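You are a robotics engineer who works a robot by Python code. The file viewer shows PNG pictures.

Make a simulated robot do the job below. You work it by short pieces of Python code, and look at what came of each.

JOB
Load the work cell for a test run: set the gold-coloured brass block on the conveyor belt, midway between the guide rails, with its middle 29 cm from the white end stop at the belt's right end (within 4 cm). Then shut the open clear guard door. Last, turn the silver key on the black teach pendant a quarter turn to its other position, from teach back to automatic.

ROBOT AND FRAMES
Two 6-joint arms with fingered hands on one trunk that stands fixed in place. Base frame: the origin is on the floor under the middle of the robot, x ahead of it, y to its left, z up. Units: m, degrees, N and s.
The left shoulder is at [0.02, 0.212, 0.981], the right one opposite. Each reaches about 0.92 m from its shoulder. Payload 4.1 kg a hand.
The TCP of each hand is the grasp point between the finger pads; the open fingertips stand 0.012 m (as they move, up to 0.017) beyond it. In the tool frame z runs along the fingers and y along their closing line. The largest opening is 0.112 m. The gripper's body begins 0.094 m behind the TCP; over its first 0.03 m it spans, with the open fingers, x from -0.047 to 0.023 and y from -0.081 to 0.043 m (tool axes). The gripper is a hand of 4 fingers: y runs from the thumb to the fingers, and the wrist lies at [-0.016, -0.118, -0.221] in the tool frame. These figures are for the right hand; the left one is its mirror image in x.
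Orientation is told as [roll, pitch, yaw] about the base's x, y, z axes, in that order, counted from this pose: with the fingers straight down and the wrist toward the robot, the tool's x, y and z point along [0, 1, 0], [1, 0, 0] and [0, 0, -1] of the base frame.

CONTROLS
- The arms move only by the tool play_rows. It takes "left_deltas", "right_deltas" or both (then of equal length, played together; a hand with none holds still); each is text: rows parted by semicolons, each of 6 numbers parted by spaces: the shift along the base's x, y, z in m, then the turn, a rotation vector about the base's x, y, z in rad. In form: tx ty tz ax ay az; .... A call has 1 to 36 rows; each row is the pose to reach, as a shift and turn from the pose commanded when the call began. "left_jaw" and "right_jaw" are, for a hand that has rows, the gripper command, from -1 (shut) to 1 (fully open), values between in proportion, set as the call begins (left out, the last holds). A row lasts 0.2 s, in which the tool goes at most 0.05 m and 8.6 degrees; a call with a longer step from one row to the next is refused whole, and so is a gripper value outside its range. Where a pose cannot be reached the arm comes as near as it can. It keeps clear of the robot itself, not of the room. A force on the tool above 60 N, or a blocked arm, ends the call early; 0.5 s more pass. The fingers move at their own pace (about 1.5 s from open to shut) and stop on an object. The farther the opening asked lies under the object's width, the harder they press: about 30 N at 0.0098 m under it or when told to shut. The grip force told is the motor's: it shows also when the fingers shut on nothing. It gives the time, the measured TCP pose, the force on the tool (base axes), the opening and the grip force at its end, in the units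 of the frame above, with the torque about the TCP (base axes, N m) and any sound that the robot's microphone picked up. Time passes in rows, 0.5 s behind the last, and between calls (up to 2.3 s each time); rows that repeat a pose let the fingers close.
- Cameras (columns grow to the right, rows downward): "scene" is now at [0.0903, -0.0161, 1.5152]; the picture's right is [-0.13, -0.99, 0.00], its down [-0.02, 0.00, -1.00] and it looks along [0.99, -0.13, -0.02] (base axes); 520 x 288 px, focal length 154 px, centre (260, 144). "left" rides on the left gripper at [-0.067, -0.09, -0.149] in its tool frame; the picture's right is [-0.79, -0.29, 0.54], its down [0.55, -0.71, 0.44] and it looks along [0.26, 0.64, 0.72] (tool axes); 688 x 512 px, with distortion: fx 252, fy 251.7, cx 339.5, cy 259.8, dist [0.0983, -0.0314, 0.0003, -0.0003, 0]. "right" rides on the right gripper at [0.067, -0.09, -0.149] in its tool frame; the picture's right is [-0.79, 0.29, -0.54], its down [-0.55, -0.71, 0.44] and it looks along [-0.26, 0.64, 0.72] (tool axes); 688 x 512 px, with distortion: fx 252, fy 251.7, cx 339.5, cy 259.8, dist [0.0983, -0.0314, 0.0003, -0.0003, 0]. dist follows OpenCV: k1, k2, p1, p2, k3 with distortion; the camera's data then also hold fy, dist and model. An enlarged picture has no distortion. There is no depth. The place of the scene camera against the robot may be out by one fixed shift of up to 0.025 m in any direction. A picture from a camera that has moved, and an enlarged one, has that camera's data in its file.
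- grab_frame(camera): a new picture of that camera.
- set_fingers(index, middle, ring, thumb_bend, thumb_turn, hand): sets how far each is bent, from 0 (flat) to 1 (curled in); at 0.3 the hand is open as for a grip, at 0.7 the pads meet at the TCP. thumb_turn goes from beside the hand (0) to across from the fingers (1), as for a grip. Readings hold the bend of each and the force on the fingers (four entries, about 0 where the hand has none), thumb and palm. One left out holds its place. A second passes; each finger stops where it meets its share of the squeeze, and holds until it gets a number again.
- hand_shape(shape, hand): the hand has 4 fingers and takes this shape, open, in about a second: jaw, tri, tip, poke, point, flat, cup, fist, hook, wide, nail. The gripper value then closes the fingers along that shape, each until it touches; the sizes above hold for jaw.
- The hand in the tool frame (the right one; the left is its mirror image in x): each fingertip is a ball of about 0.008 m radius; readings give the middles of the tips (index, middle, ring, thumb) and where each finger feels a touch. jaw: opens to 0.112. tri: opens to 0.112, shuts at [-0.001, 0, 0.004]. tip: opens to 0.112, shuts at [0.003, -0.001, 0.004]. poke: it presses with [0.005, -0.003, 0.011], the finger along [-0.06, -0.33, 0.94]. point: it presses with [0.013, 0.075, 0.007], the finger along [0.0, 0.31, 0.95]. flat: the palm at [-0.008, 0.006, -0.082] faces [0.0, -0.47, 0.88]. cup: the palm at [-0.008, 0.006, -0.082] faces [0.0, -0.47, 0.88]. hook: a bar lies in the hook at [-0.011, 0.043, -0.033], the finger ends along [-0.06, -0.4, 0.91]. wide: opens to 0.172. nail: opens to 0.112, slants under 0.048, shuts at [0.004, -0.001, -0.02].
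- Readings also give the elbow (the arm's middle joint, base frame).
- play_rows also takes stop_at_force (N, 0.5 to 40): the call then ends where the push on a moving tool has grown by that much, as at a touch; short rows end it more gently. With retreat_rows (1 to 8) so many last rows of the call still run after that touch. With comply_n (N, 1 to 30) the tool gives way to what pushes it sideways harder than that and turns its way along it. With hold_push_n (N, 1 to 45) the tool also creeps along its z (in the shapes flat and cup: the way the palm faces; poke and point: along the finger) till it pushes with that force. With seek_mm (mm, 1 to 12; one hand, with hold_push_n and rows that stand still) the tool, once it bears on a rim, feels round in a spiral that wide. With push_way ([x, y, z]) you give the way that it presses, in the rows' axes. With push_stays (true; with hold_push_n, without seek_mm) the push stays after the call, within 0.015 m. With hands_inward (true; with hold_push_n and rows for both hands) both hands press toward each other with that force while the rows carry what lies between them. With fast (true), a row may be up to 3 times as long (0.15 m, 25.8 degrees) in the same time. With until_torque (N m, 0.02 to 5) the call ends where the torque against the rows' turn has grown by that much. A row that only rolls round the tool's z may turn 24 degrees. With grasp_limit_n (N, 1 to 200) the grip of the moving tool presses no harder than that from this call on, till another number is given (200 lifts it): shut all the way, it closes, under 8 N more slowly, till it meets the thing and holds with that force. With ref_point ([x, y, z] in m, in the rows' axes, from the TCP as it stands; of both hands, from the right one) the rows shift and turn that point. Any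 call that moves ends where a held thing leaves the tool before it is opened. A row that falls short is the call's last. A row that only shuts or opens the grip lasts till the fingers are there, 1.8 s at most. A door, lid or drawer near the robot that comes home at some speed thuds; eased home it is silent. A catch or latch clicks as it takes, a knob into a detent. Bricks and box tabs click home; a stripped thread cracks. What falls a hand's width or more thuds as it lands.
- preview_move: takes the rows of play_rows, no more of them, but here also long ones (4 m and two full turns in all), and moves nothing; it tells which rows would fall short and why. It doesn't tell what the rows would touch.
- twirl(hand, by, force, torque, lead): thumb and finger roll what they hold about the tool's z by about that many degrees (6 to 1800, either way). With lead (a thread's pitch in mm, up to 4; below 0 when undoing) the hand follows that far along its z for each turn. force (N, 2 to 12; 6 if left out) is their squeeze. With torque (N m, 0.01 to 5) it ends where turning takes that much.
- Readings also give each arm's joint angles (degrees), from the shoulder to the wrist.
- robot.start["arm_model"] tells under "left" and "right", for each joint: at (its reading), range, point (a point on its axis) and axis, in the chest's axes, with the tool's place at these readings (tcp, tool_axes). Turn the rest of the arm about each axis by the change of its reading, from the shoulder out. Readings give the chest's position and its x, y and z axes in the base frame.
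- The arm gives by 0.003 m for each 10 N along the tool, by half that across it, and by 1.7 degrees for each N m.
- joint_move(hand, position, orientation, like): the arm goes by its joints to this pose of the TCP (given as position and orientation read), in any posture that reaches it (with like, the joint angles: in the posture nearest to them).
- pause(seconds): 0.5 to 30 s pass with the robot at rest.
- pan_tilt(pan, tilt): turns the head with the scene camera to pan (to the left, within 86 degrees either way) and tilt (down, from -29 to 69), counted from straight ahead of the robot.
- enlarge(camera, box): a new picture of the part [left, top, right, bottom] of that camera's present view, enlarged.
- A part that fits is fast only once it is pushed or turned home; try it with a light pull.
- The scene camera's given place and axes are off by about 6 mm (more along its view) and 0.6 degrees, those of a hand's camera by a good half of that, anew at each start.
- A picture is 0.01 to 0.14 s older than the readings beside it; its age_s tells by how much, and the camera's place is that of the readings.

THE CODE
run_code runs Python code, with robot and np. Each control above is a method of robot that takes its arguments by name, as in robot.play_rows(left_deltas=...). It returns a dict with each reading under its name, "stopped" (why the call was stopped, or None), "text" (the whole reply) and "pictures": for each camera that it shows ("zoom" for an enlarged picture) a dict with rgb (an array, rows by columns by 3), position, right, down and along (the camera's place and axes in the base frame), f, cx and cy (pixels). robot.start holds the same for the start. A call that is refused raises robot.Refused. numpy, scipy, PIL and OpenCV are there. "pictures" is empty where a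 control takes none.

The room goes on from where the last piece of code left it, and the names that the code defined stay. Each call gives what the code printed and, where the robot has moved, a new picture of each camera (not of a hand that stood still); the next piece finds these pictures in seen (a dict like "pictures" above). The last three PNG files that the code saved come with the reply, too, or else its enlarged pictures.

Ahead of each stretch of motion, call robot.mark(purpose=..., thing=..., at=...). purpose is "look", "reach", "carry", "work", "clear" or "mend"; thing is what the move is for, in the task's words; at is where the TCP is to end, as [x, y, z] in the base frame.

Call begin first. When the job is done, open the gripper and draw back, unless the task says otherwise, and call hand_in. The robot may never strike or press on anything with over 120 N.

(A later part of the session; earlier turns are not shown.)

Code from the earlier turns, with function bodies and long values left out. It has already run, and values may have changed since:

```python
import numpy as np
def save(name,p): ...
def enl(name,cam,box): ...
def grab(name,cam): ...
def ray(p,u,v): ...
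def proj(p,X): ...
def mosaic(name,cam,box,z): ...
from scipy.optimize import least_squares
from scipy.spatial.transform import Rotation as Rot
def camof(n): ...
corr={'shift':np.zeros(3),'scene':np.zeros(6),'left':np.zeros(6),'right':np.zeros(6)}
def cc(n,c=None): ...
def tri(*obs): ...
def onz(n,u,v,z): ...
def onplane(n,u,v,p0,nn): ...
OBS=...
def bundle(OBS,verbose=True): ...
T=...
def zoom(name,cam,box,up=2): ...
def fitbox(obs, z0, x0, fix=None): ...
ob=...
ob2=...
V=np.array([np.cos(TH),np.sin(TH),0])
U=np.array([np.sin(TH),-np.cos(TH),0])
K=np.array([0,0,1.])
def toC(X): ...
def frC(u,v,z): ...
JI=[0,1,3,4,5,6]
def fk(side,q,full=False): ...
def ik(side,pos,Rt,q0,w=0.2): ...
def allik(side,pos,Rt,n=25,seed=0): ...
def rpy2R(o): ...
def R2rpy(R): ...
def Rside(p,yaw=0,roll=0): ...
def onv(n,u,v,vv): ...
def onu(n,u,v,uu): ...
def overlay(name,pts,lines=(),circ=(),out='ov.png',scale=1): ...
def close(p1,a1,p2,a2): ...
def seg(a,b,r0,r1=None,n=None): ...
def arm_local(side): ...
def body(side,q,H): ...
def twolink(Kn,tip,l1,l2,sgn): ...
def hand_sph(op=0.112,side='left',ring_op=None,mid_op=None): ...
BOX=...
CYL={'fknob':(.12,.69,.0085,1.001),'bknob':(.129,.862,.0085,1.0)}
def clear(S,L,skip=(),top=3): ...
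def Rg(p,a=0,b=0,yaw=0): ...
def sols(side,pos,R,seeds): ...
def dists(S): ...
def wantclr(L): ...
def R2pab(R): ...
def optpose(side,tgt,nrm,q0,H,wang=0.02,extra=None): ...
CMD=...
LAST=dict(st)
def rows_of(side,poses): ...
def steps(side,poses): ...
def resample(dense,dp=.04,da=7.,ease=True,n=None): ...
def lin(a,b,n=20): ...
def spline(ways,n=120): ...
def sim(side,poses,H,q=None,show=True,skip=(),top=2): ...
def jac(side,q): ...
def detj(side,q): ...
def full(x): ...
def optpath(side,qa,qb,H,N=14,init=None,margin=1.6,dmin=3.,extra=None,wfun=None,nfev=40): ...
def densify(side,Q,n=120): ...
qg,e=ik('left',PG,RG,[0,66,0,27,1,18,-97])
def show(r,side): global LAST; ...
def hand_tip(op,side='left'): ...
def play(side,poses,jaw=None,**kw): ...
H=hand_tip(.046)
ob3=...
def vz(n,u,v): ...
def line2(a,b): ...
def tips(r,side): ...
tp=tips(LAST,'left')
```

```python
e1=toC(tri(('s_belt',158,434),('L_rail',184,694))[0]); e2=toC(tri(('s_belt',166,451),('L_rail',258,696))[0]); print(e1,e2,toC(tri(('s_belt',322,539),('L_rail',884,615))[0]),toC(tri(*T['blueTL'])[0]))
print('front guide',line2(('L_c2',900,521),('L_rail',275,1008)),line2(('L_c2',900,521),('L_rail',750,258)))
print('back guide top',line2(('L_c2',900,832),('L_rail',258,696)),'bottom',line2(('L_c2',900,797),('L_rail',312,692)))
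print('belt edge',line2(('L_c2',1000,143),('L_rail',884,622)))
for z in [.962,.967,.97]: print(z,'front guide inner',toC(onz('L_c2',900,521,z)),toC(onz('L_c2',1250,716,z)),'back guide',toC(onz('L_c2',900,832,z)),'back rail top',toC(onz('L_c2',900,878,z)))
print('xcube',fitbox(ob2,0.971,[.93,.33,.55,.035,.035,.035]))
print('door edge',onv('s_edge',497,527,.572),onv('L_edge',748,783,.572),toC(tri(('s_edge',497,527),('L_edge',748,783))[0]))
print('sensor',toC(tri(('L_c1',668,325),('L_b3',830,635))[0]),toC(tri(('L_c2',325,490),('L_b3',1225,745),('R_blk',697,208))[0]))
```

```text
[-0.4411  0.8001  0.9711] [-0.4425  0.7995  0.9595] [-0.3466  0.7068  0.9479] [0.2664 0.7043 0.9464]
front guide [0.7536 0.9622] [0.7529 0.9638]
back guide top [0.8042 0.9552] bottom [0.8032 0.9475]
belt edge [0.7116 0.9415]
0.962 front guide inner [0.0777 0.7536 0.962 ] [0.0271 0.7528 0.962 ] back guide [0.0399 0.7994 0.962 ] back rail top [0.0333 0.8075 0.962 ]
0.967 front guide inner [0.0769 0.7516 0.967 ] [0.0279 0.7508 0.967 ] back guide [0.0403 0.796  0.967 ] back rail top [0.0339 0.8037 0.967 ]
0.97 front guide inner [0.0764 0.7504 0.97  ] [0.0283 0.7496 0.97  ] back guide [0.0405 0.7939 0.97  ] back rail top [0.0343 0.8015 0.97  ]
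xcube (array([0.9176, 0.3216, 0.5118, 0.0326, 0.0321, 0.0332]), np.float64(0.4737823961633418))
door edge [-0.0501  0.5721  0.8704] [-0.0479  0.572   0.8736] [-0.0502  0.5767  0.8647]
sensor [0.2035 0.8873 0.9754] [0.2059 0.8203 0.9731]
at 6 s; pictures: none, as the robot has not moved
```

```python
BOX.update({'post1':(.183,.216,.718,.758,.965,1.245),'post2':(.313,.349,.718,.758,.965,1.245),'frail':(-.45,.42,.731,.752,.948,.970),'brail':(-.45,.42,.800,.816,.948,.970),
'belt':(-.45,.4,.70,.85,.89,.944),'brk':(.09,.185,.67,.71,.9,.945),'plate':(.143,.425,.887,1.09,.95,.971),'sensor':(.192,.219,.82,.852,.94,.989),'sensor2':(.197,.211,.85,.89,.967,.982),
'xcube':(.192,.226,.933,.967,.971,1.004),'cubes':(.244,.34,.895,1.0,.971,1.004)})
CYL.update({'fknob':(.12,.685,.0085,1.004),'bknob':(.126,.8475,.0085,1.004)})
BK=list(BOX); BLO=np.array([BOX[k][0::2] for k in BK]); BHI=np.array([BOX[k][1::2] for k in BK])
def hand_tip(op,side='left'):
    S,L=hand_sph(op,'left'); S=S.copy()
    for i,l in enumerate(L):
        if l in('index','thumb'):
            w=np.clip((S[i,2]+.035)/.04,0,1); S[i,2]-=.003*w
            if l=='index': S[i,0]-=.0005*w
    keep=[i for i,l in enumerate(L) if l not in('middle','ring')]
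    S=[S[i] for i in keep]; L=[L[i] for i in keep]
    for nm,x,tip in [('middle',.011,[.0116,-.0151,-.0348]),('ring',.035,[.027,-.021,-.045])]:
        mid=[(x+tip[0])/2,.024,-.037]; s=seg([x,.028,-.088],mid,.012,.0105)+seg(mid,tip,.0105,.008); S+=s; L+=[nm]*len(s)
    S=np.array(S)
    if side=='right': S[:,0]*=-1
    return S,L
H=hand_tip(.046)
BLK=frC(.1922,.916,.9875); PIN=np.array([-.004,-.001,.0045])
for b in [0,-4,-8]:
  for p in [26,28,30,32,34]:
    R=Rg(p,0,b,yaw=.6); pos=BLK+[0,0,.005]-R@PIN
    q,e=ik('left',pos,R,qg)
    line=np.array([U,V,K])@R@np.array([-.0085,.049,0])/.0497
    print(b,p,q[JI].round(0),round(e,4),round(detj('left',q),1),line.round(2),clear(*body('left',q,H),top=4))
```

```text
0 26 [ -1.  64.  29.  -3.  19. -91.] 0.0 -4.5 [ 0.99 -0.06 -0.15] [(0.0051, 'cubes', 'index'), (0.0083, 'plate', 'index'), (0.0108, 'xcube', 'index'), (0.0136, 'sensor2', 'index')]
0 28 [ -1.  68.  19.  -3.  27. -91.] 0.0 -2.2 [ 0.99 -0.07 -0.15] [(0.005, 'cubes', 'index'), (0.0084, 'plate', 'index'), (0.0109, 'xcube', 'index'), (0.014, 'sensor2', 'index')]
0 30 [ -1.  70.  14.  -3.  31. -90.] 0.0035 -0.0 [ 0.99 -0.08 -0.15] [(0.0067, 'cubes', 'index'), (0.0081, 'plate', 'index'), (0.0125, 'sensor2', 'index'), (0.0134, 'xcube', 'index')]
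0 32 [ -1.  69.  14.  -3.  32. -89.] 0.0077 0.0 [ 0.99 -0.08 -0.15] [(0.0076, 'plate', 'index'), (0.0083, 'cubes', 'index'), (0.0106, 'sensor2', 'index'), (0.0161, 'xcube', 'index')]
0 34 [ -1.  69.  14.  -3.  33. -88.] 0.0119 0.0 [ 0.99 -0.09 -0.14] [(0.0072, 'plate', 'index'), (0.0086, 'sensor2', 'index'), (0.0101, 'cubes', 'index'), (0.0155, 'bknob', 'thumb')]
-4 26 [ -1.  62.  35.  -4.  12. -88.] 0.0 -3.9 [ 1.   -0.03 -0.09] [(0.0044, 'cubes', 'index'), (0.0091, 'frail', 'cam'), (0.0098, 'xcube', 'index'), (0.0104, 'plate', 'index')]
-4 28 [ -1.  64.  30.  -3.  18. -87.] 0.0 -4.3 [ 1.   -0.04 -0.09] [(0.0043, 'cubes', 'index'), (0.0099, 'xcube', 'index'), (0.0104, 'plate', 'index'), (0.0153, 'frail', 'cam')]
-4 30 [ -1.  67.  20.  -3.  25. -87.] 0.0 -2.5 [ 1.   -0.04 -0.09] [(0.0042, 'cubes', 'index'), (0.01, 'xcube', 'index'), (0.0104, 'plate', 'index'), (0.0163, 'sensor2', 'index')]
-4 32 [ -1.  70.  14.  -3.  30. -86.] 0.0033 -0.0 [ 1.   -0.04 -0.09] [(0.0056, 'cubes', 'index'), (0.0101, 'plate', 'index'), (0.0122, 'xcube', 'index'), (0.015, 'sensor2', 'index')]
-4 34 [ -1.  69.  14.  -3.  31. -84.] 0.0075 0.0 [ 1.   -0.05 -0.08] [(0.0075, 'cubes', 'index'), (0.0096, 'plate', 'index'), (0.0129, 'sensor2', 'index'), (0.0149, 'xcube', 'index')]
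-8 26 [ -1.  61.  40.  -7.   6. -82.] 0.0 -2.0 [ 1.   -0.   -0.03] [(0.0036, 'frail', 'cam'), (0.0039, 'cubes', 'index'), (0.0088, 'xcube', 'index'), (0.0124, 'plate', 'index')]
-8 28 [ -1.  62.  36.  -5.  11. -82.] 0.0 -3.4 [ 1.   -0.   -0.03] [(0.0038, 'cubes', 'index'), (0.0088, 'xcube', 'index'), (0.0099, 'frail', 'cam'), (0.0124, 'plate', 'index')]
-8 30 [ -1.  64.  30.  -4.  16. -82.] 0.0 -4.0 [ 1.   -0.01 -0.03] [(0.0038, 'cubes', 'index'), (0.0089, 'xcube', 'index'), (0.0124, 'plate', 'index'), (0.0161, 'frail', 'cam')]
-8 32 [ -1.  67.  21.  -3.  24. -82.] 0.0 -2.7 [ 1.   -0.01 -0.03] [(0.0038, 'cubes', 'index'), (0.0089, 'xcube', 'index'), (0.0124, 'plate', 'index'), (0.0179, 'bknob', 'thumb')]
-8 34 [ -1.  70.  14.  -3.  29. -81.] 0.0031 0.0 [ 1.   -0.01 -0.03] [(0.0049, 'cubes', 'index'), (0.0109, 'xcube', 'index'), (0.012, 'plate', 'thumb'), (0.0174, 'bknob', 'thumb')]
at 6 s; pictures: none, as the robot has not moved
```

```python
RG=Rg(31,0,-8,yaw=.6); PG=BLK+[0,0,.005]-RG@PIN-U*.001
qg,e=ik('left',PG,RG,qg); print(qg,e,detj('left',qg))
PRE=(PG-V*.014+K*.03-U*.001,Rg(32,0,-8,yaw=.6))
q1,e=ik('left',*PRE,qg); print(q1,e,detj('left',q1),clear(*body('left',q1,H),top=4))
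qa=np.array(LAST['left_joint angles'])
Q,c=optpath('left',qa,q1,H,N=4,margin=1.3,dmin=2.,wfun=lambda L:np.maximum(wantclr(L),.012))
dn=densify('left',Q,40); off=CMD['left'][0]-dn[0][0]
dn=[(p+off*(1-i/39),R) for i,(p,R) in enumerate(dn)]
path=resample(dn,dp=.028,da=6); sim('left',path,H); print(steps('left',path).max(0))
print(robot.preview_move(left_deltas=rows_of('left',path+[(PG,RG)]))['text'])
```

```text
[ -0.8093  64.5451   0.      27.1428  -3.7349  19.3623 -81.8633] 2.809083257705472e-13 -3.940339329561442
[ -2.2959  59.3999   0.      33.618   -8.2862  18.9978 -76.3801] 2.0360181195540782e-11 -5.0827688337944235 [(0.016, 'post1', 'palm'), (0.0197, 'cubes', 'index'), (0.0275, 'xcube', 'index'), (0.0301, 'fknob', 'cam')]
0 [0.115 0.861 1.056] [ -5.  50.  44. -32.  37. -66.] 0.0 [(0.0195, 'post1', 'palm'), (0.0279, 'bknob', 'index')]
1 [0.133 0.87  1.05 ] [ -4.  52.  42. -27.  33. -69.] 0.0 [(0.0175, 'post1', 'palm'), (0.0363, 'bknob', 'index')]
2 [0.149 0.879 1.043] [ -4.  54.  40. -23.  30. -71.] 0.0 [(0.0167, 'post1', 'palm'), (0.037, 'ldoor', 'elbow')]
3 [0.164 0.887 1.038] [ -3.  56.  38. -18.  26. -73.] 0.0 [(0.0165, 'post1', 'palm'), (0.035, 'bknob', 'thumb')]
4 [0.178 0.894 1.033] [ -3.  57.  36. -13.  23. -75.] 0.0 [(0.0162, 'post1', 'palm'), (0.0319, 'cubes', 'index')]
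5 [0.187 0.898 1.03 ] [ -2.  59.  34. -10.  20. -76.] 0.0 [(0.0162, 'post1', 'palm'), (0.0234, 'cubes', 'index')]
6 [0.191 0.9   1.028] [ -2.  59.  34.  -8.  19. -76.] 0.0 [(0.016, 'post1', 'palm'), (0.0197, 'cubes', 'index')]
[0.0212 4.7219]
every row is in reach
left fingertips at the last pose, as now bent (base frame): [[0.897, 0.293, 0.991], [0.848, 0.318, 1.024], [0.843, 0.324, 1.042], [0.862, 0.346, 0.992]]
at 6 s; pictures: scene
```

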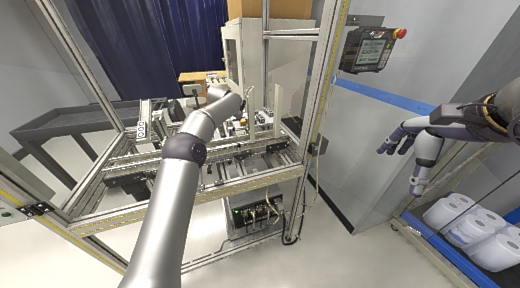

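```python
robot.mark(purpose="reach",thing="brass block",at=PG.round(3).tolist())
r=play('left',path)
zoom('L_d1','left',[280,210,420,390],2)
def boxlines(c,R,s=.033):
    cs=[c+R@np.array([a,b,d])*s/2 for a in(-1,1) for b in(-1,1) for d in(-1,1)]
    return [(cs[i],cs[j]) for i in range(8) for j in range(i) if bin(i^j).count('1')==1]
RC=np.array([U,V,K]).T
tp=tips(r,'left'); print(toC(tp))
overlay('L_d1',tp[[0,3]],boxlines(BLK,RC),[(t,.008) for t in tp[[0,3]]],'ov3.png')
```

```text
stopped: None t 7.4
  position [0.8659, 0.3126, 1.0265]
  orientation [57.6, -6.5, -53.2]
  force [0.5, 0.4, -0.1]
  wrist_torque [-0.01, 0.0, 0.0]
  opening 0.0459
  gripper_force 0.1
  finger forces [0.0, 0.0, 0.1, 0.1, 0.0, 0.1]
  fingertips [[-0.0094, 0.03, 0.0047], [0.0116, -0.0151, -0.0348], [0.0268, -0.0214, -0.0453], [0.0003, -0.0332, 0.0041]]
  bend [0.54, 0.91, 0.93, 0.54, 1.0]
  joint angles [-2.3, 59.5, 0.0, 33.3, -9.0, 19.4, -75.7]
  cell [0.189  0.901  1.0265] []
  err [-0.0002  0.0017 -0.0018] 0.39
  TEXT ["left joints allow a turn about the tool's z of: [0.0, 0.0]"]
[[0.22   0.9027 1.0195]
 [0.173  0.8763 1.053 ]
 [0.1647 0.8748 1.0707]
 [0.1561 0.9017 1.0208]]
at 7 s; pictures: scene, left, L_d1.png, ov3.png
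```

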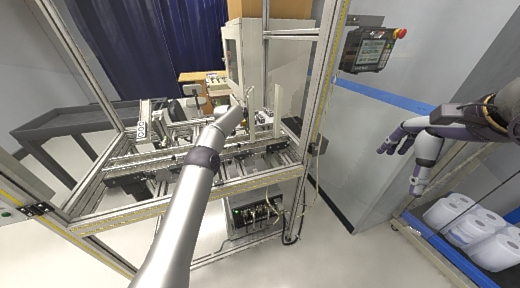

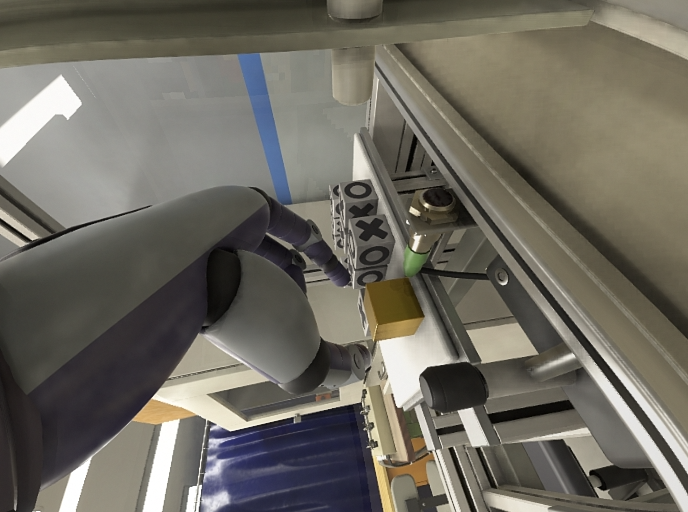

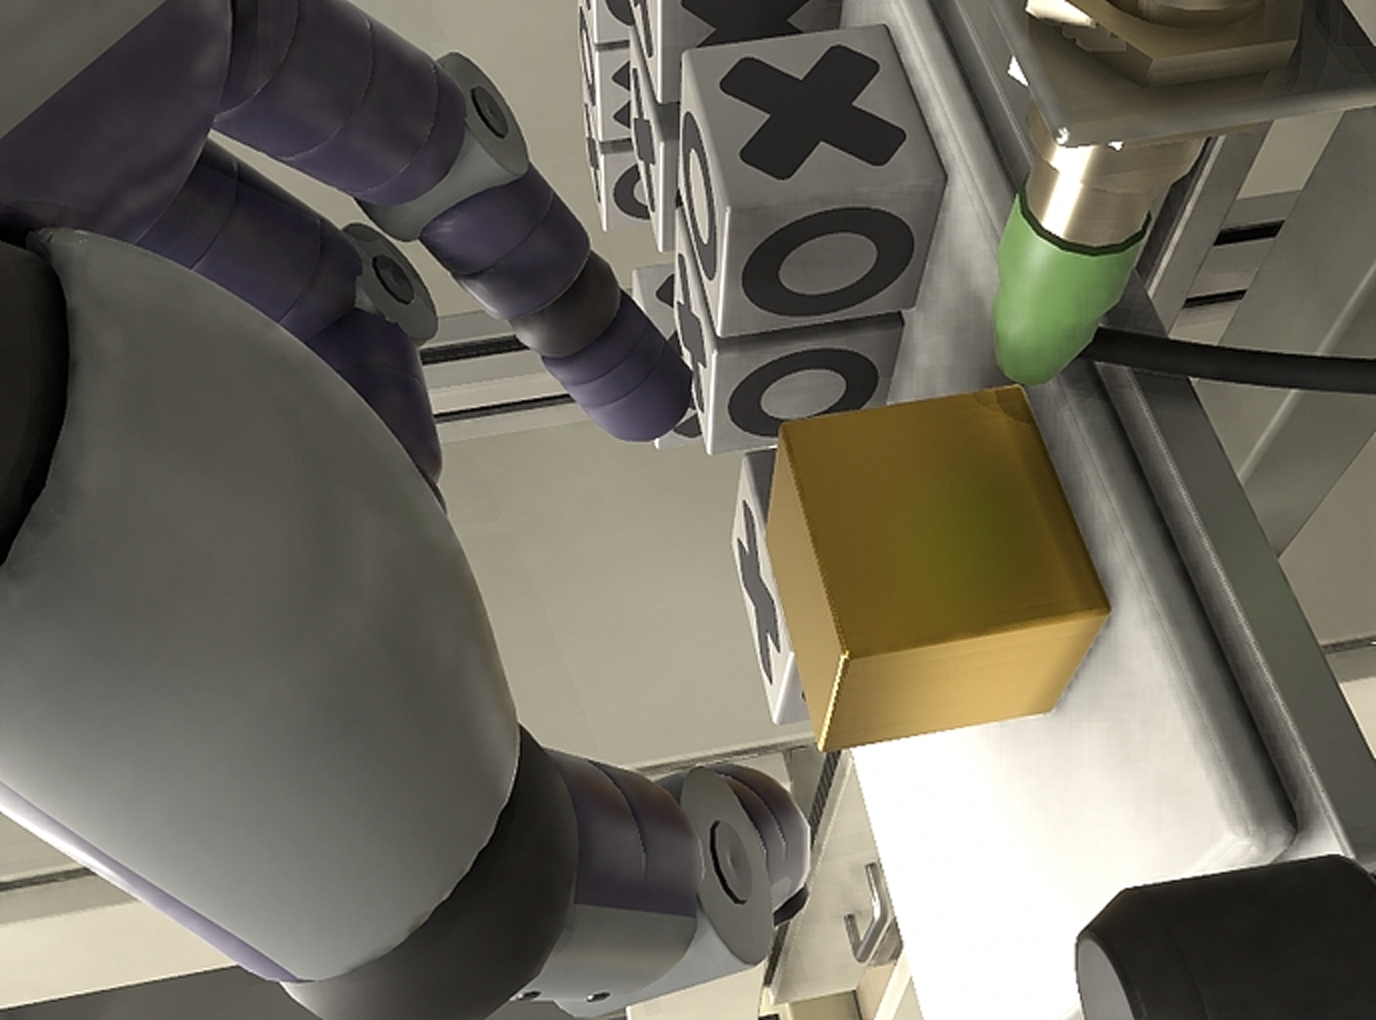

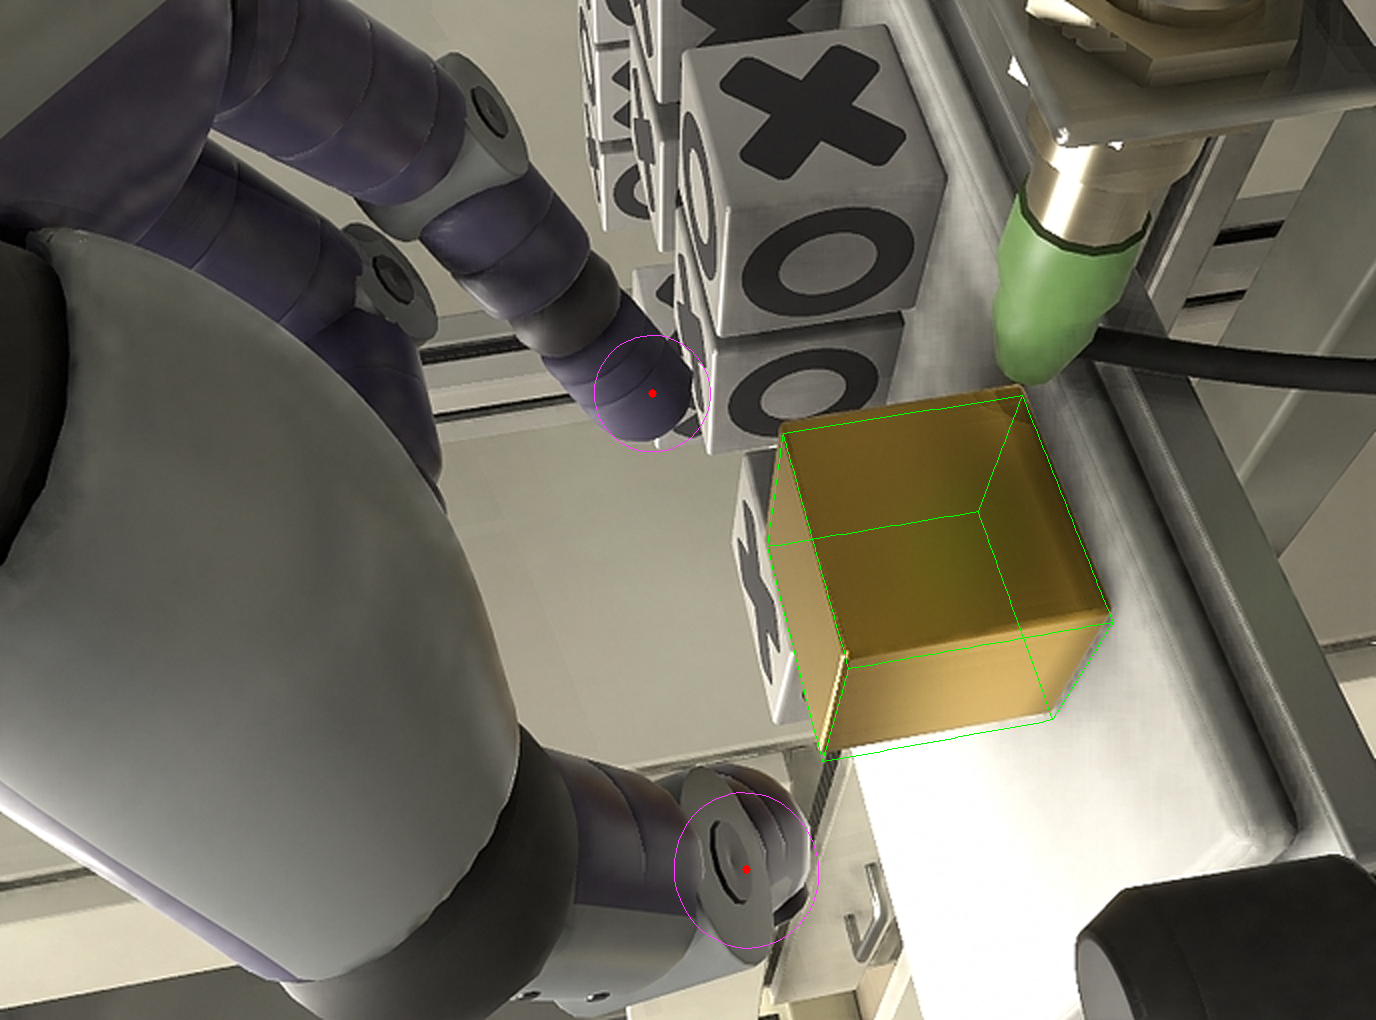

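```python
G=(PG+U*.0025+K*.0008-V*.0005,RG)
path=resample(lin(tuple(CMD['left']),G),dp=.012,n=5)
r=play('left',path)
print(toC(tips(r,'left'))[[0,3]])
if not r['stopped'] and np.linalg.norm(r['left_force'])<3 and max(r['left_finger forces'])<1:
    r=play('left',[G]*2,jaw=-1,grasp_limit_n=14)
    print(toC(tips(r,'left'))[[0,3]])
zoom('L_d2','left',[280,210,420,390],2);
```

```text
stopped: None t 8.6
  position [0.8801, 0.3155, 0.9994]
  orientation [58.5, -6.9, -53.3]
  force [0.0, 0.0, 0.3]
  wrist_torque [-0.04, 0.01, -0.02]
  opening 0.0459
  gripper_force 0.0
  finger forces [0.0, 0.1, 0.0, 0.0, 0.0, 0.0]
  fingertips [[-0.0094, 0.03, 0.0047], [0.0116, -0.0151, -0.0348], [0.0268, -0.0214, -0.0453], [0.0003, -0.0332, 0.0041]]
  bend [0.54, 0.91, 0.93, 0.54, 1.0]
  joint angles [-1.0, 65.2, 0.0, 25.9, -4.7, 20.1, -80.6]
  cell [0.194  0.9146 0.9994] []
  err [0.0006 0.0005 0.0003] 0.34
  TEXT ["left joints allow a turn about the tool's z of: [0.0, 0.0]"]
[[0.225  0.9164 0.9926]
 [0.1611 0.9154 0.9935]]
stopped: None t 10.3
  position [0.8803, 0.3152, 0.9989]
  orientation [58.5, -6.9, -53.3]
  force [1.4, 0.1, 0.5]
  wrist_torque [-0.02, -0.03, 0.07]
  opening 0.0281
  gripper_force 14.1
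  finger forces [13.2, 0.0, 0.0, 0.0, 13.2, 0.0]
  fingertips [[-0.0072, 0.0191, 0.0043], [0.0115, -0.02, -0.0483], [0.0271, -0.0236, -0.0578], [0.0002, -0.0249, 0.003]]
  bend [0.62, 0.98, 1.0, 0.58, 1.0]
  joint angles [-1.1, 65.2, 0.0, 26.0, -4.7, 20.0, -80.5]
  cell [0.1944 0.9146 0.9989] []
  err [ 0.0008  0.0002 -0.0002] 0.34
  TEXT ["left joints allow a turn about the tool's z of: [0.0, 0.0]"]
[[0.2143 0.9162 0.9929]
 [0.1697 0.9151 0.9945]]
at 10 s; pictures: scene, left, L_d2.png
```

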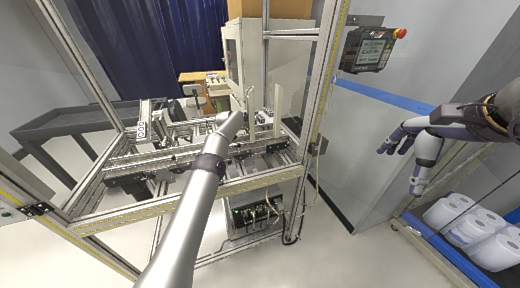

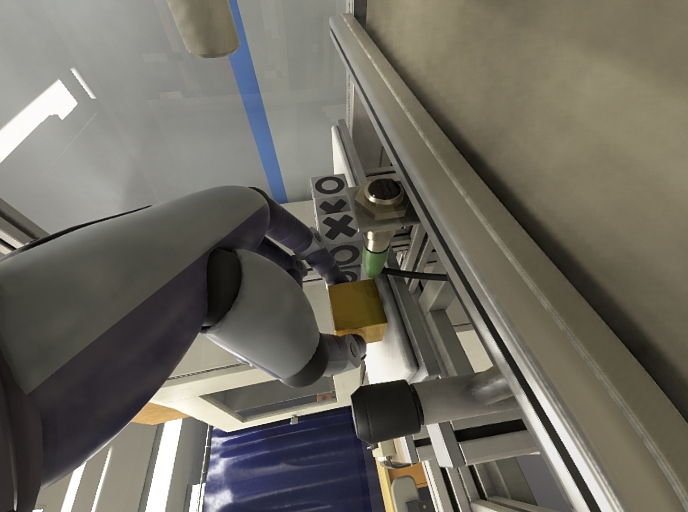

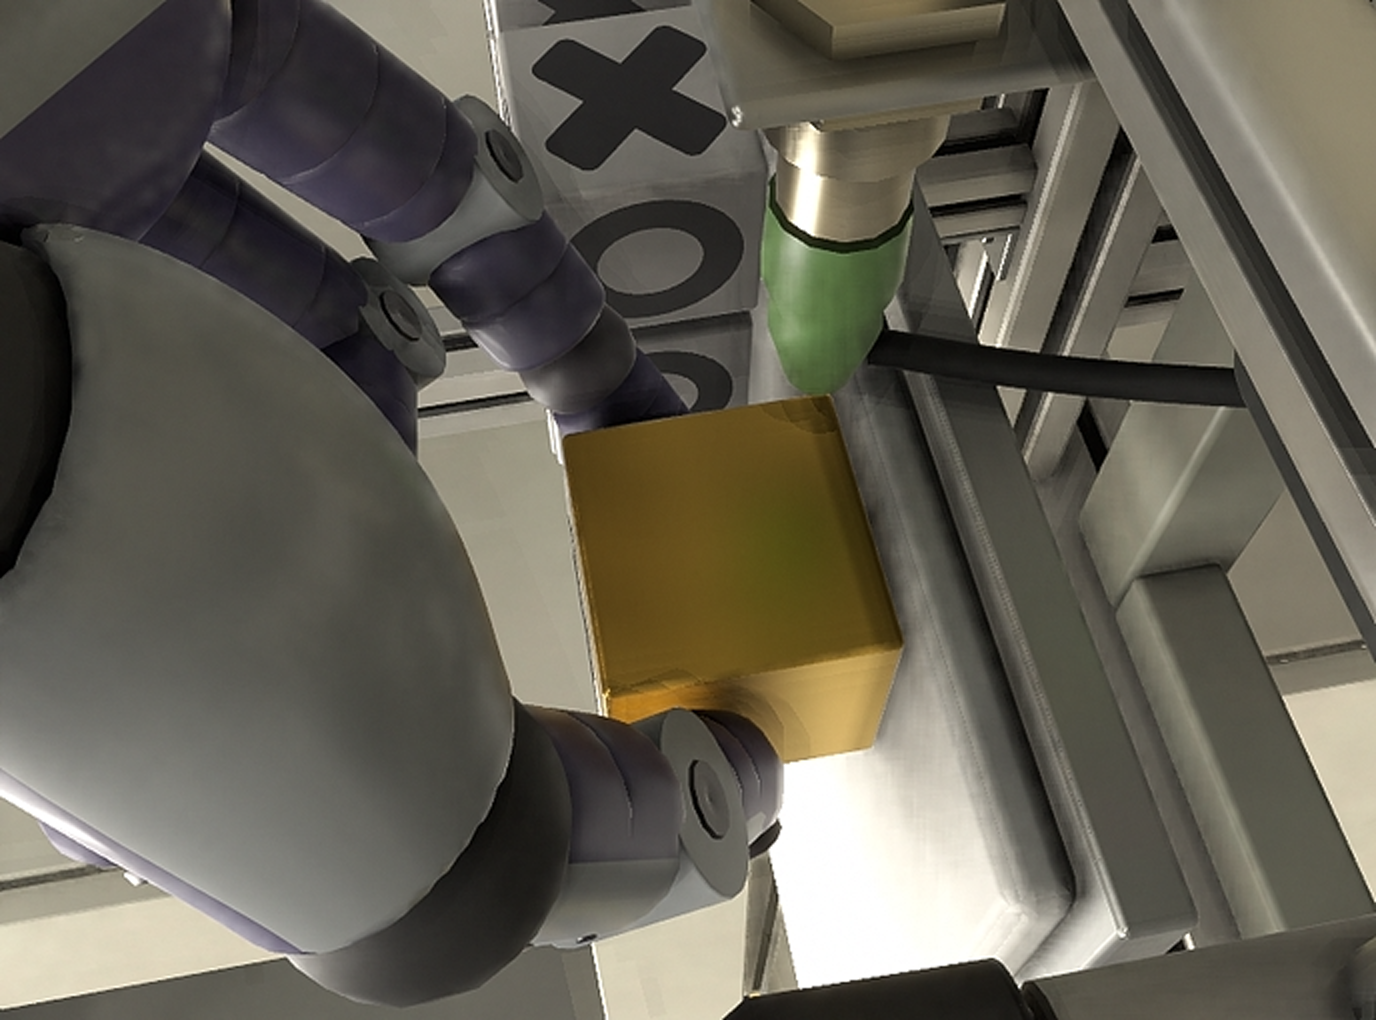

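```python
pm,Rm=np.array(LAST['left_position']),rpy2R(LAST['left_orientation'])
BLK2=frC(.1925,.916,.9875); RB=Rot.from_rotvec(K*np.radians(.6)).as_matrix()@RC
brel=Rm.T@(BLK2-pm); Rrel=Rm.T@RB; print(brel)
def withblock(H,brel,Rrel):
    S=[np.r_[brel+Rrel@np.array([a,b,c])*.0125,.0045] for a in(-1,0,1) for b in(-1,0,1) for c in(-1,0,1)]
    return np.vstack([H[0],S]),H[1]+['block']*len(S)
H0=hand_tip(.031); HB=withblock(H0,brel,Rrel)
def placepose(u,tilt,yaw,roll=0,v=.777,zb=.944):
    Rb=Rot.from_rotvec(K*np.radians(yaw)).as_matrix()@Rot.from_rotvec(V*np.radians(roll)).as_matrix()@Rot.from_rotvec(-U*np.radians(tilt)).as_matrix()@RC
    c=frC(u,v,zb+.0165*np.abs(Rb[2]).sum()); R=Rb@Rrel.T
    return c-R@brel,R
qp=[-1,36,0,82,-18,12,-57]
for tilt in [0,8,14,20]:
  for yaw in [0,6,12]:
    p,R=placepose(.097,tilt,yaw); q,e=ik('left',p,R,[-3,38,0,75,-10,15,-65])
    print(tilt,yaw,round(np.degrees(np.arcsin(-R[2,2]))),q[JI].round(0),round(e,4),round(detj('left',q),1),clear(*body('left',q,H0),top=4))
```

```text
[-0.0087 -0.0031  0.0071]
0 0 31 [  1.  33.  98.  -2. -20. -84.] 0.0 13.5 [(-0.0158, 'ldoor', 'wrist'), (-0.0033, 'fknob', 'palm'), (-0.0022, 'frail', 'thumb'), (0.013, 'belt', 'index')]
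0 6 31 [  -1.   34.   94.   21.  -19. -103.] 0.0 11.9 [(-0.0041, 'frail', 'thumb'), (-0.0025, 'fknob', 'palm'), (0.006, 'ldoor', 'wrist'), (0.0129, 'brail', 'index')]
0 12 31 [  -3.   35.   90.   39.  -22. -118.] 0.0 13.0 [(-0.0049, 'frail', 'thumb'), (-0.0008, 'fknob', 'palm'), (0.0101, 'brail', 'index'), (0.013, 'belt', 'index')]
8 0 39 [  1.  33.  92.  -2.  -7. -79.] 0.0 4.8 [(-0.0102, 'ldoor', 'wrist'), (0.0028, 'frail', 'thumb'), (0.0111, 'fknob', 'palm'), (0.0136, 'brail', 'thumb')]
8 6 39 [   3.   34.   82.   65.   -2. -144.] 0.0062 -0.0 [(-0.0109, 'ldoor', 'fore'), (-0.0019, 'frail', 'thumb'), (0.0086, 'fknob', 'palm'), (0.0133, 'brail', 'index')]
8 12 39 [   4.   34.   79.   94.   -7. -172.] 0.0002 5.6 [(-0.0183, 'ldoor', 'fore'), (-0.0001, 'frail', 'thumb'), (0.0095, 'brail', 'index'), (0.0142, 'fknob', 'palm')]
14 0 45 [  1.  34.  84.   5.   5. -83.] 0.0 -4.0 [(0.0025, 'ldoor', 'wrist'), (0.0064, 'frail', 'thumb'), (0.0129, 'brail', 'thumb'), (0.0165, 'belt', 'index')]
14 6 45 [  1.  33.  87.  -5.   1. -70.] 0.0148 -0.0 [(0.0001, 'ldoor', 'wrist'), (0.0055, 'frail', 'thumb'), (0.0112, 'brail', 'index'), (0.0161, 'belt', 'thumb')]
14 12 45 [   5.   34.   79.   98.   -6. -172.] 0.0164 5.4 [(-0.0213, 'ldoor', 'fore'), (-0.0043, 'frail', 'thumb'), (0.0123, 'brail', 'index'), (0.0128, 'belt', 'thumb')]
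20 0 51 [  1.  35.  77.   4.  15. -78.] 0.0 -10.7 [(-0.0048, 'ldoor', 'fore'), (0.0097, 'frail', 'thumb'), (0.0122, 'brail', 'thumb'), (0.0176, 'belt', 'index')]
20 6 51 [  2.  34.  90. -48.   3. -23.] 0.0028 -0.0 [(0.0064, 'ldoor', 'fore'), (0.009, 'frail', 'thumb'), (0.0108, 'brail', 'index'), (0.0181, 'belt', 'index')]
20 12 51 [  10.   34.   91. -139.    2.   67.] 0.0 -3.6 [(-0.0371, 'ldoor', 'fore'), (0.0061, 'frail', 'thumb'), (0.0086, 'brail', 'index'), (0.0176, 'belt', 'index')]
at 10 s; pictures: none, as the robot has not moved
```

```python
def blockpose(q):
    p,R=fk('left',q); return p+R@brel,R@Rrel
def blockang(Rb):
    # yaw,roll,tilt as in placepose
    e=Rot.from_matrix(RC.T@Rb).as_euler('ZYX',degrees=True); return np.array([e[0],e[1],-e[2]])
def optplace(ut,q0,w=(.0002,.0005,.0002),dmin=5,wd=.02):
    W=wantclr(H0[1] if False else body('left',q0,H0)[1]); L=body('left',q0,H0)[1]
    W=np.array([wd if l in('fore','wrist') else x for x,l in zip(W,L)])
    def res(x):
        q=full(x); c,Rb=blockpose(q); S,_=body('left',q,H0)
        tgt=frC(ut,.777,.944+.0165*np.abs(Rb[2]).sum())
        return np.r_[5*(c-tgt),blockang(Rb)*w,np.maximum(W[None]-dists(S),0).max(1)*2,.004*max(dmin+detj('left',q),0)]
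    s=least_squares(res,np.array(q0,float)[JI],x_scale=10.); return full(s.x)
for ut in [.097,.107,.115]:
  for w in [(.0002,.0005,.0002),(.0004,.0002,.0002)]:
    q=optplace(ut,[0,35,0,85,-35,15,-40],w); c,Rb=blockpose(q)
    print(ut,q[JI].round(0),round(detj('left',q),1),toC(c),'yaw roll tilt',blockang(Rb).round(1),clear(*body('left',q,H0),top=4))
```

```text
0.097 [ -1.  35.  85. -42.  13. -32.] -6.6 [0.097 0.777 0.967] yaw roll tilt [ 5.   6.6 20.7] [(0.0116, 'brail', 'index'), (0.0123, 'frail', 'thumb'), (0.0164, 'belt', 'index'), (0.0198, 'ldoor', 'fore')]
0.097 [ -1.  35.  86. -37.  11. -46.] -5.0 [0.097 0.777 0.967] yaw roll tilt [-1.3  9.9 16.2] [(0.0061, 'frail', 'index'), (0.0134, 'brail', 'thumb'), (0.0149, 'belt', 'index'), (0.0199, 'ldoor', 'fore')]
0.107 [ -1.  35.  84. -30.  10. -47.] -5.0 [0.107  0.777  0.9662] yaw roll tilt [ 1.3  4.9 18.7] [(0.01, 'frail', 'index'), (0.0133, 'brail', 'thumb'), (0.0165, 'belt', 'index'), (0.0198, 'ldoor', 'fore')]
0.107 [ -1.  35.  84. -24.  10. -57.] -5.0 [0.107  0.777  0.9662] yaw roll tilt [-2.2  6.9 16. ] [(0.0065, 'frail', 'index'), (0.0126, 'brail', 'thumb'), (0.0155, 'belt', 'index'), (0.02, 'ldoor', 'fore')]
0.115 [ -1.  36.  82. -17.   9. -60.] -5.0 [0.115  0.777  0.9656] yaw roll tilt [-0.9  3.6 16.9] [(0.0085, 'frail', 'index'), (0.0125, 'brail', 'thumb'), (0.0163, 'post1', 'index'), (0.0164, 'belt', 'index')]
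0.115 [ -1.  36.  82. -15.   9. -66.] -5.0 [0.115  0.777  0.9656] yaw roll tilt [-2.7  4.8 15.3] [(0.0066, 'frail', 'index'), (0.0121, 'brail', 'thumb'), (0.0159, 'belt', 'index'), (0.0166, 'post1', 'index')]
at 10 s; pictures: none, as the robot has not moved
```

```python
qP=optplace(.103,[0,35,0,85,-35,15,-40],(.0003,.0006,.0002),dmin=5,wd=.016); c,Rb=blockpose(qP)
print(qP[JI].round(0),round(detj('left',qP),1),toC(c),blockang(Rb).round(1),clear(*body('left',qP,H0),top=4))
PP,RP=fk('left',qP)
ABV=(PP+K*.04,Rot.from_rotvec(-U*np.radians(4)).as_matrix()@RP)
qA,e=ik('left',*ABV,qP); print(qA[JI].round(0),e,detj('left',qA),clear(*body('left',qA,HB),top=4))
LIFT=(CMD['left'][0]+K*.022-V*.005,Rot.from_rotvec(-U*np.radians(.5)).as_matrix()@CMD['left'][1])
qL,e=ik('left',*LIFT,LAST['left_joint angles']); print(qL[JI].round(0),e,detj('left',qL),clear(*body('left',qL,HB),top=4))
def wf(L):
    w={'upper':.03,'elbow':.025,'fore':.018,'wrist':.018,'base':.015,'cam':.015,'palm':.015,'block':.016}
    return np.array([w.get(l,.014) for l in L])
ways=[LIFT,(frC(.17,.89,1.05),Rg(36,0,-8)),(frC(.125,.84,1.06),Rg(46,0,-6)),ABV]
d=spline(ways,9); q=qL; init=[]
for p,R in d[1:-1]:
    q,e=ik('left',p,R,q); init.append(q[JI])
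Q,c=optpath('left',qL,qA,HB,N=7,init=init,margin=1.1,dmin=4.,wfun=wf)
dn=lin(tuple(CMD['left']),LIFT,8)+densify('left',Q,60)[1:]
path=[lin(tuple(CMD['left']),LIFT,8)[2],lin(tuple(CMD['left']),LIFT,8)[5]]+resample(dn[5:],dp=.022,da=5)
sim('left',path,HB); print(steps('left',path).max(0))
print(robot.preview_move(left_deltas=rows_of('left',path+[(PP,RP)]))['text'])
```

```text
[ -0.  35.  84. -24.  10. -52.] -5.0 [0.103  0.777  0.9659] [ 1.2  3.7 18.5] [(0.0102, 'frail', 'index'), (0.0132, 'brail', 'thumb'), (0.0158, 'ldoor', 'fore'), (0.0167, 'belt', 'index')]
[ -2.  35.  70. -11.  26. -62.] 6.352845933988771e-11 -15.111983489743443 [(0.0118, 'ldoor', 'fore'), (0.0209, 'brail', 'block'), (0.0252, 'frail', 'block'), (0.0273, 'post1', 'index')]
[ -2.  64.  24.  -6.  23. -79.] 9.398757919499757e-12 -3.431444256816917 [(0.0059, 'xcube', 'block'), (0.0126, 'sensor2', 'block'), (0.0181, 'cubes', 'index'), (0.0208, 'post1', 'palm')]
0 [0.194 0.912 1.005] [ -1.  65.  26.  -5.  21. -81.] 0.0 [(0.0021, 'xcube', 'block'), (0.006, 'plate', 'block')]
1 [0.194 0.91  1.015] [ -2.  64.  25.  -6.  22. -80.] 0.0 [(0.0043, 'xcube', 'block'), (0.0083, 'sensor2', 'block')]
2 [0.192 0.908 1.022] [ -2.  63.  25.  -7.  24. -79.] 0.0 [(0.0072, 'xcube', 'block'), (0.013, 'sensor2', 'block')]
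3 [0.181 0.901 1.028] [ -2.  61.  29. -10.  25. -80.] 0.0 [(0.0136, 'xcube', 'block'), (0.0183, 'sensor2', 'block')]
4 [0.169 0.894 1.034] [ -3.  58.  33. -13.  27. -80.] 0.0 [(0.0204, 'post1', 'palm'), (0.0257, 'xcube', 'block')]
5 [0.156 0.886 1.041] [ -3.  55.  37. -16.  29. -80.] 0.0 [(0.0195, 'post1', 'palm'), (0.0233, 'bknob', 'block')]
6 [0.141 0.875 1.048] [ -3.  52.  42. -20.  31. -80.] 0.0 [(0.0175, 'post1', 'palm'), (0.0193, 'bknob', 'block')]
7 [0.127 0.862 1.053] [ -4.  48.  47. -23.  32. -79.] 0.0 [(0.0155, 'post1', 'palm'), (0.0195, 'bknob', 'block')]
8 [0.115 0.846 1.055] [ -4.  45.  52. -24.  33. -76.] 0.0 [(0.0186, 'post1', 'palm'), (0.0193, 'bknob', 'block')]
9 [0.108 0.829 1.05 ] [ -4.  42.  57. -23.  33. -73.] 0.0 [(0.0159, 'bknob', 'block'), (0.0211, 'post1', 'middle')]
10 [0.105 0.816 1.043] [ -4.  40.  61. -21.  32. -71.] 0.0 [(0.0188, 'bknob', 'block'), (0.0223, 'ldoor', 'fore')]
11 [0.105 0.806 1.036] [ -3.  39.  64. -19.  30. -68.] 0.0 [(0.0207, 'ldoor', 'fore'), (0.026, 'bknob', 'block')]
12 [0.105 0.796 1.03 ] [ -3.  37.  66. -16.  29. -66.] 0.0 [(0.0182, 'ldoor', 'fore'), (0.0265, 'brail', 'block')]
13 [0.105 0.788 1.023] [ -2.  36.  68. -14.  27. -64.] 0.0 [(0.0148, 'ldoor', 'fore'), (0.0214, 'brail', 'block')]
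14 [0.106 0.782 1.019] [ -2.  36.  70. -12.  26. -63.] 0.0 [(0.0128, 'ldoor', 'fore'), (0.0205, 'brail', 'block')]
15 [0.106 0.779 1.017] [ -2.  35.  70. -11.  26. -62.] 0.0 [(0.0118, 'ldoor', 'fore'), (0.0209, 'brail', 'block')]
[0.0199 4.5385]
every row is in reach
left fingertips at the last pose, as now bent (base frame): [[0.728, 0.303, 0.969], [0.687, 0.322, 1.02], [0.689, 0.329, 1.038], [0.704, 0.341, 0.974]]
at 10 s; pictures: scene
```

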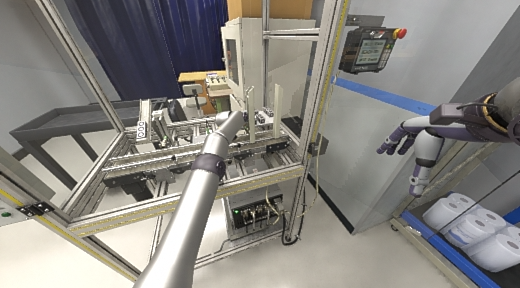

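```python
for i in range(10,16):
    p,R=path[i]; path[i]=(p,Rot.from_rotvec(K*np.radians(2.5*min(1,(i-9)/4))).as_matrix()@R)
sim('left',path[9:],HB,q=np.array([-4,42,0,57,-23,33,-73.]))
robot.mark(purpose="carry",thing="brass block",at=PP.round(3).tolist())
r=play('left',path)
zoom('L_e1','left',[280,210,460,390],2)
pm,Rm=np.array(r['left_position']),rpy2R(r['left_orientation'])
tp=tips(r,'left')
rl=[(frC(0,v,z),frC(.3,v,z)) for v,z in[(.7525,.964),(.801,.959),(.803,.97),(.750,.97)]]
overlay('L_e1',tp[[0,3]],boxlines(pm+Rm@brel,Rm@Rrel)+rl,[],'ov3.png')
```

```text
0 [0.108 0.829 1.05 ] [ -4.  42.  57. -23.  33. -73.] 0.0 [(0.0159, 'bknob', 'block'), (0.0211, 'post1', 'middle')]
1 [0.105 0.816 1.043] [ -4.  40.  61. -23.  31. -69.] 0.0 [(0.0188, 'bknob', 'block'), (0.0228, 'post1', 'middle')]
2 [0.105 0.806 1.036] [ -3.  38.  65. -22.  30. -65.] 0.0 [(0.0232, 'ldoor', 'fore'), (0.0249, 'post1', 'middle')]
3 [0.105 0.796 1.03 ] [ -3.  37.  68. -21.  27. -61.] 0.0 [(0.0223, 'ldoor', 'fore'), (0.0264, 'post1', 'index')]
4 [0.105 0.788 1.023] [ -3.  36.  71. -20.  25. -56.] 0.0 [(0.0205, 'ldoor', 'fore'), (0.0213, 'brail', 'block')]
5 [0.106 0.782 1.019] [ -3.  35.  72. -18.  24. -55.] 0.0 [(0.0187, 'ldoor', 'fore'), (0.0203, 'brail', 'block')]
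6 [0.106 0.779 1.017] [ -3.  35.  73. -18.  23. -54.] 0.0 [(0.0179, 'ldoor', 'fore'), (0.0206, 'brail', 'block')]
stopped: None t 13.9
  position [0.7173, 0.3212, 1.0173]
  orientation [36.3, -1.0, -48.3]
  force [0.3, 0.3, -3.1]
  wrist_torque [-0.03, 0.0, 0.01]
  opening 0.0278
  gripper_force 14.2
  finger forces [13.1, 0.0, 0.0, 0.0, 12.8, 0.0]
  fingertips [[-0.0072, 0.0191, 0.0043], [0.0108, -0.0205, -0.0547], [0.0274, -0.024, -0.0639], [0.0002, -0.0249, 0.003]]
  bend [0.62, 1.0, 1.0, 0.59, 1.0]
  joint angles [-2.4, 35.0, 0.0, 72.6, -16.8, 23.7, -55.0]
  cell [0.1036 0.7791 1.0173] []
  err [-0.0012  0.0015  0.0003] 0.19
  TEXT ["left joints allow a turn about the tool's z of: [30.0, 0.0]"]
at 14 s; pictures: scene, left, L_e1.png, ov3.png
```

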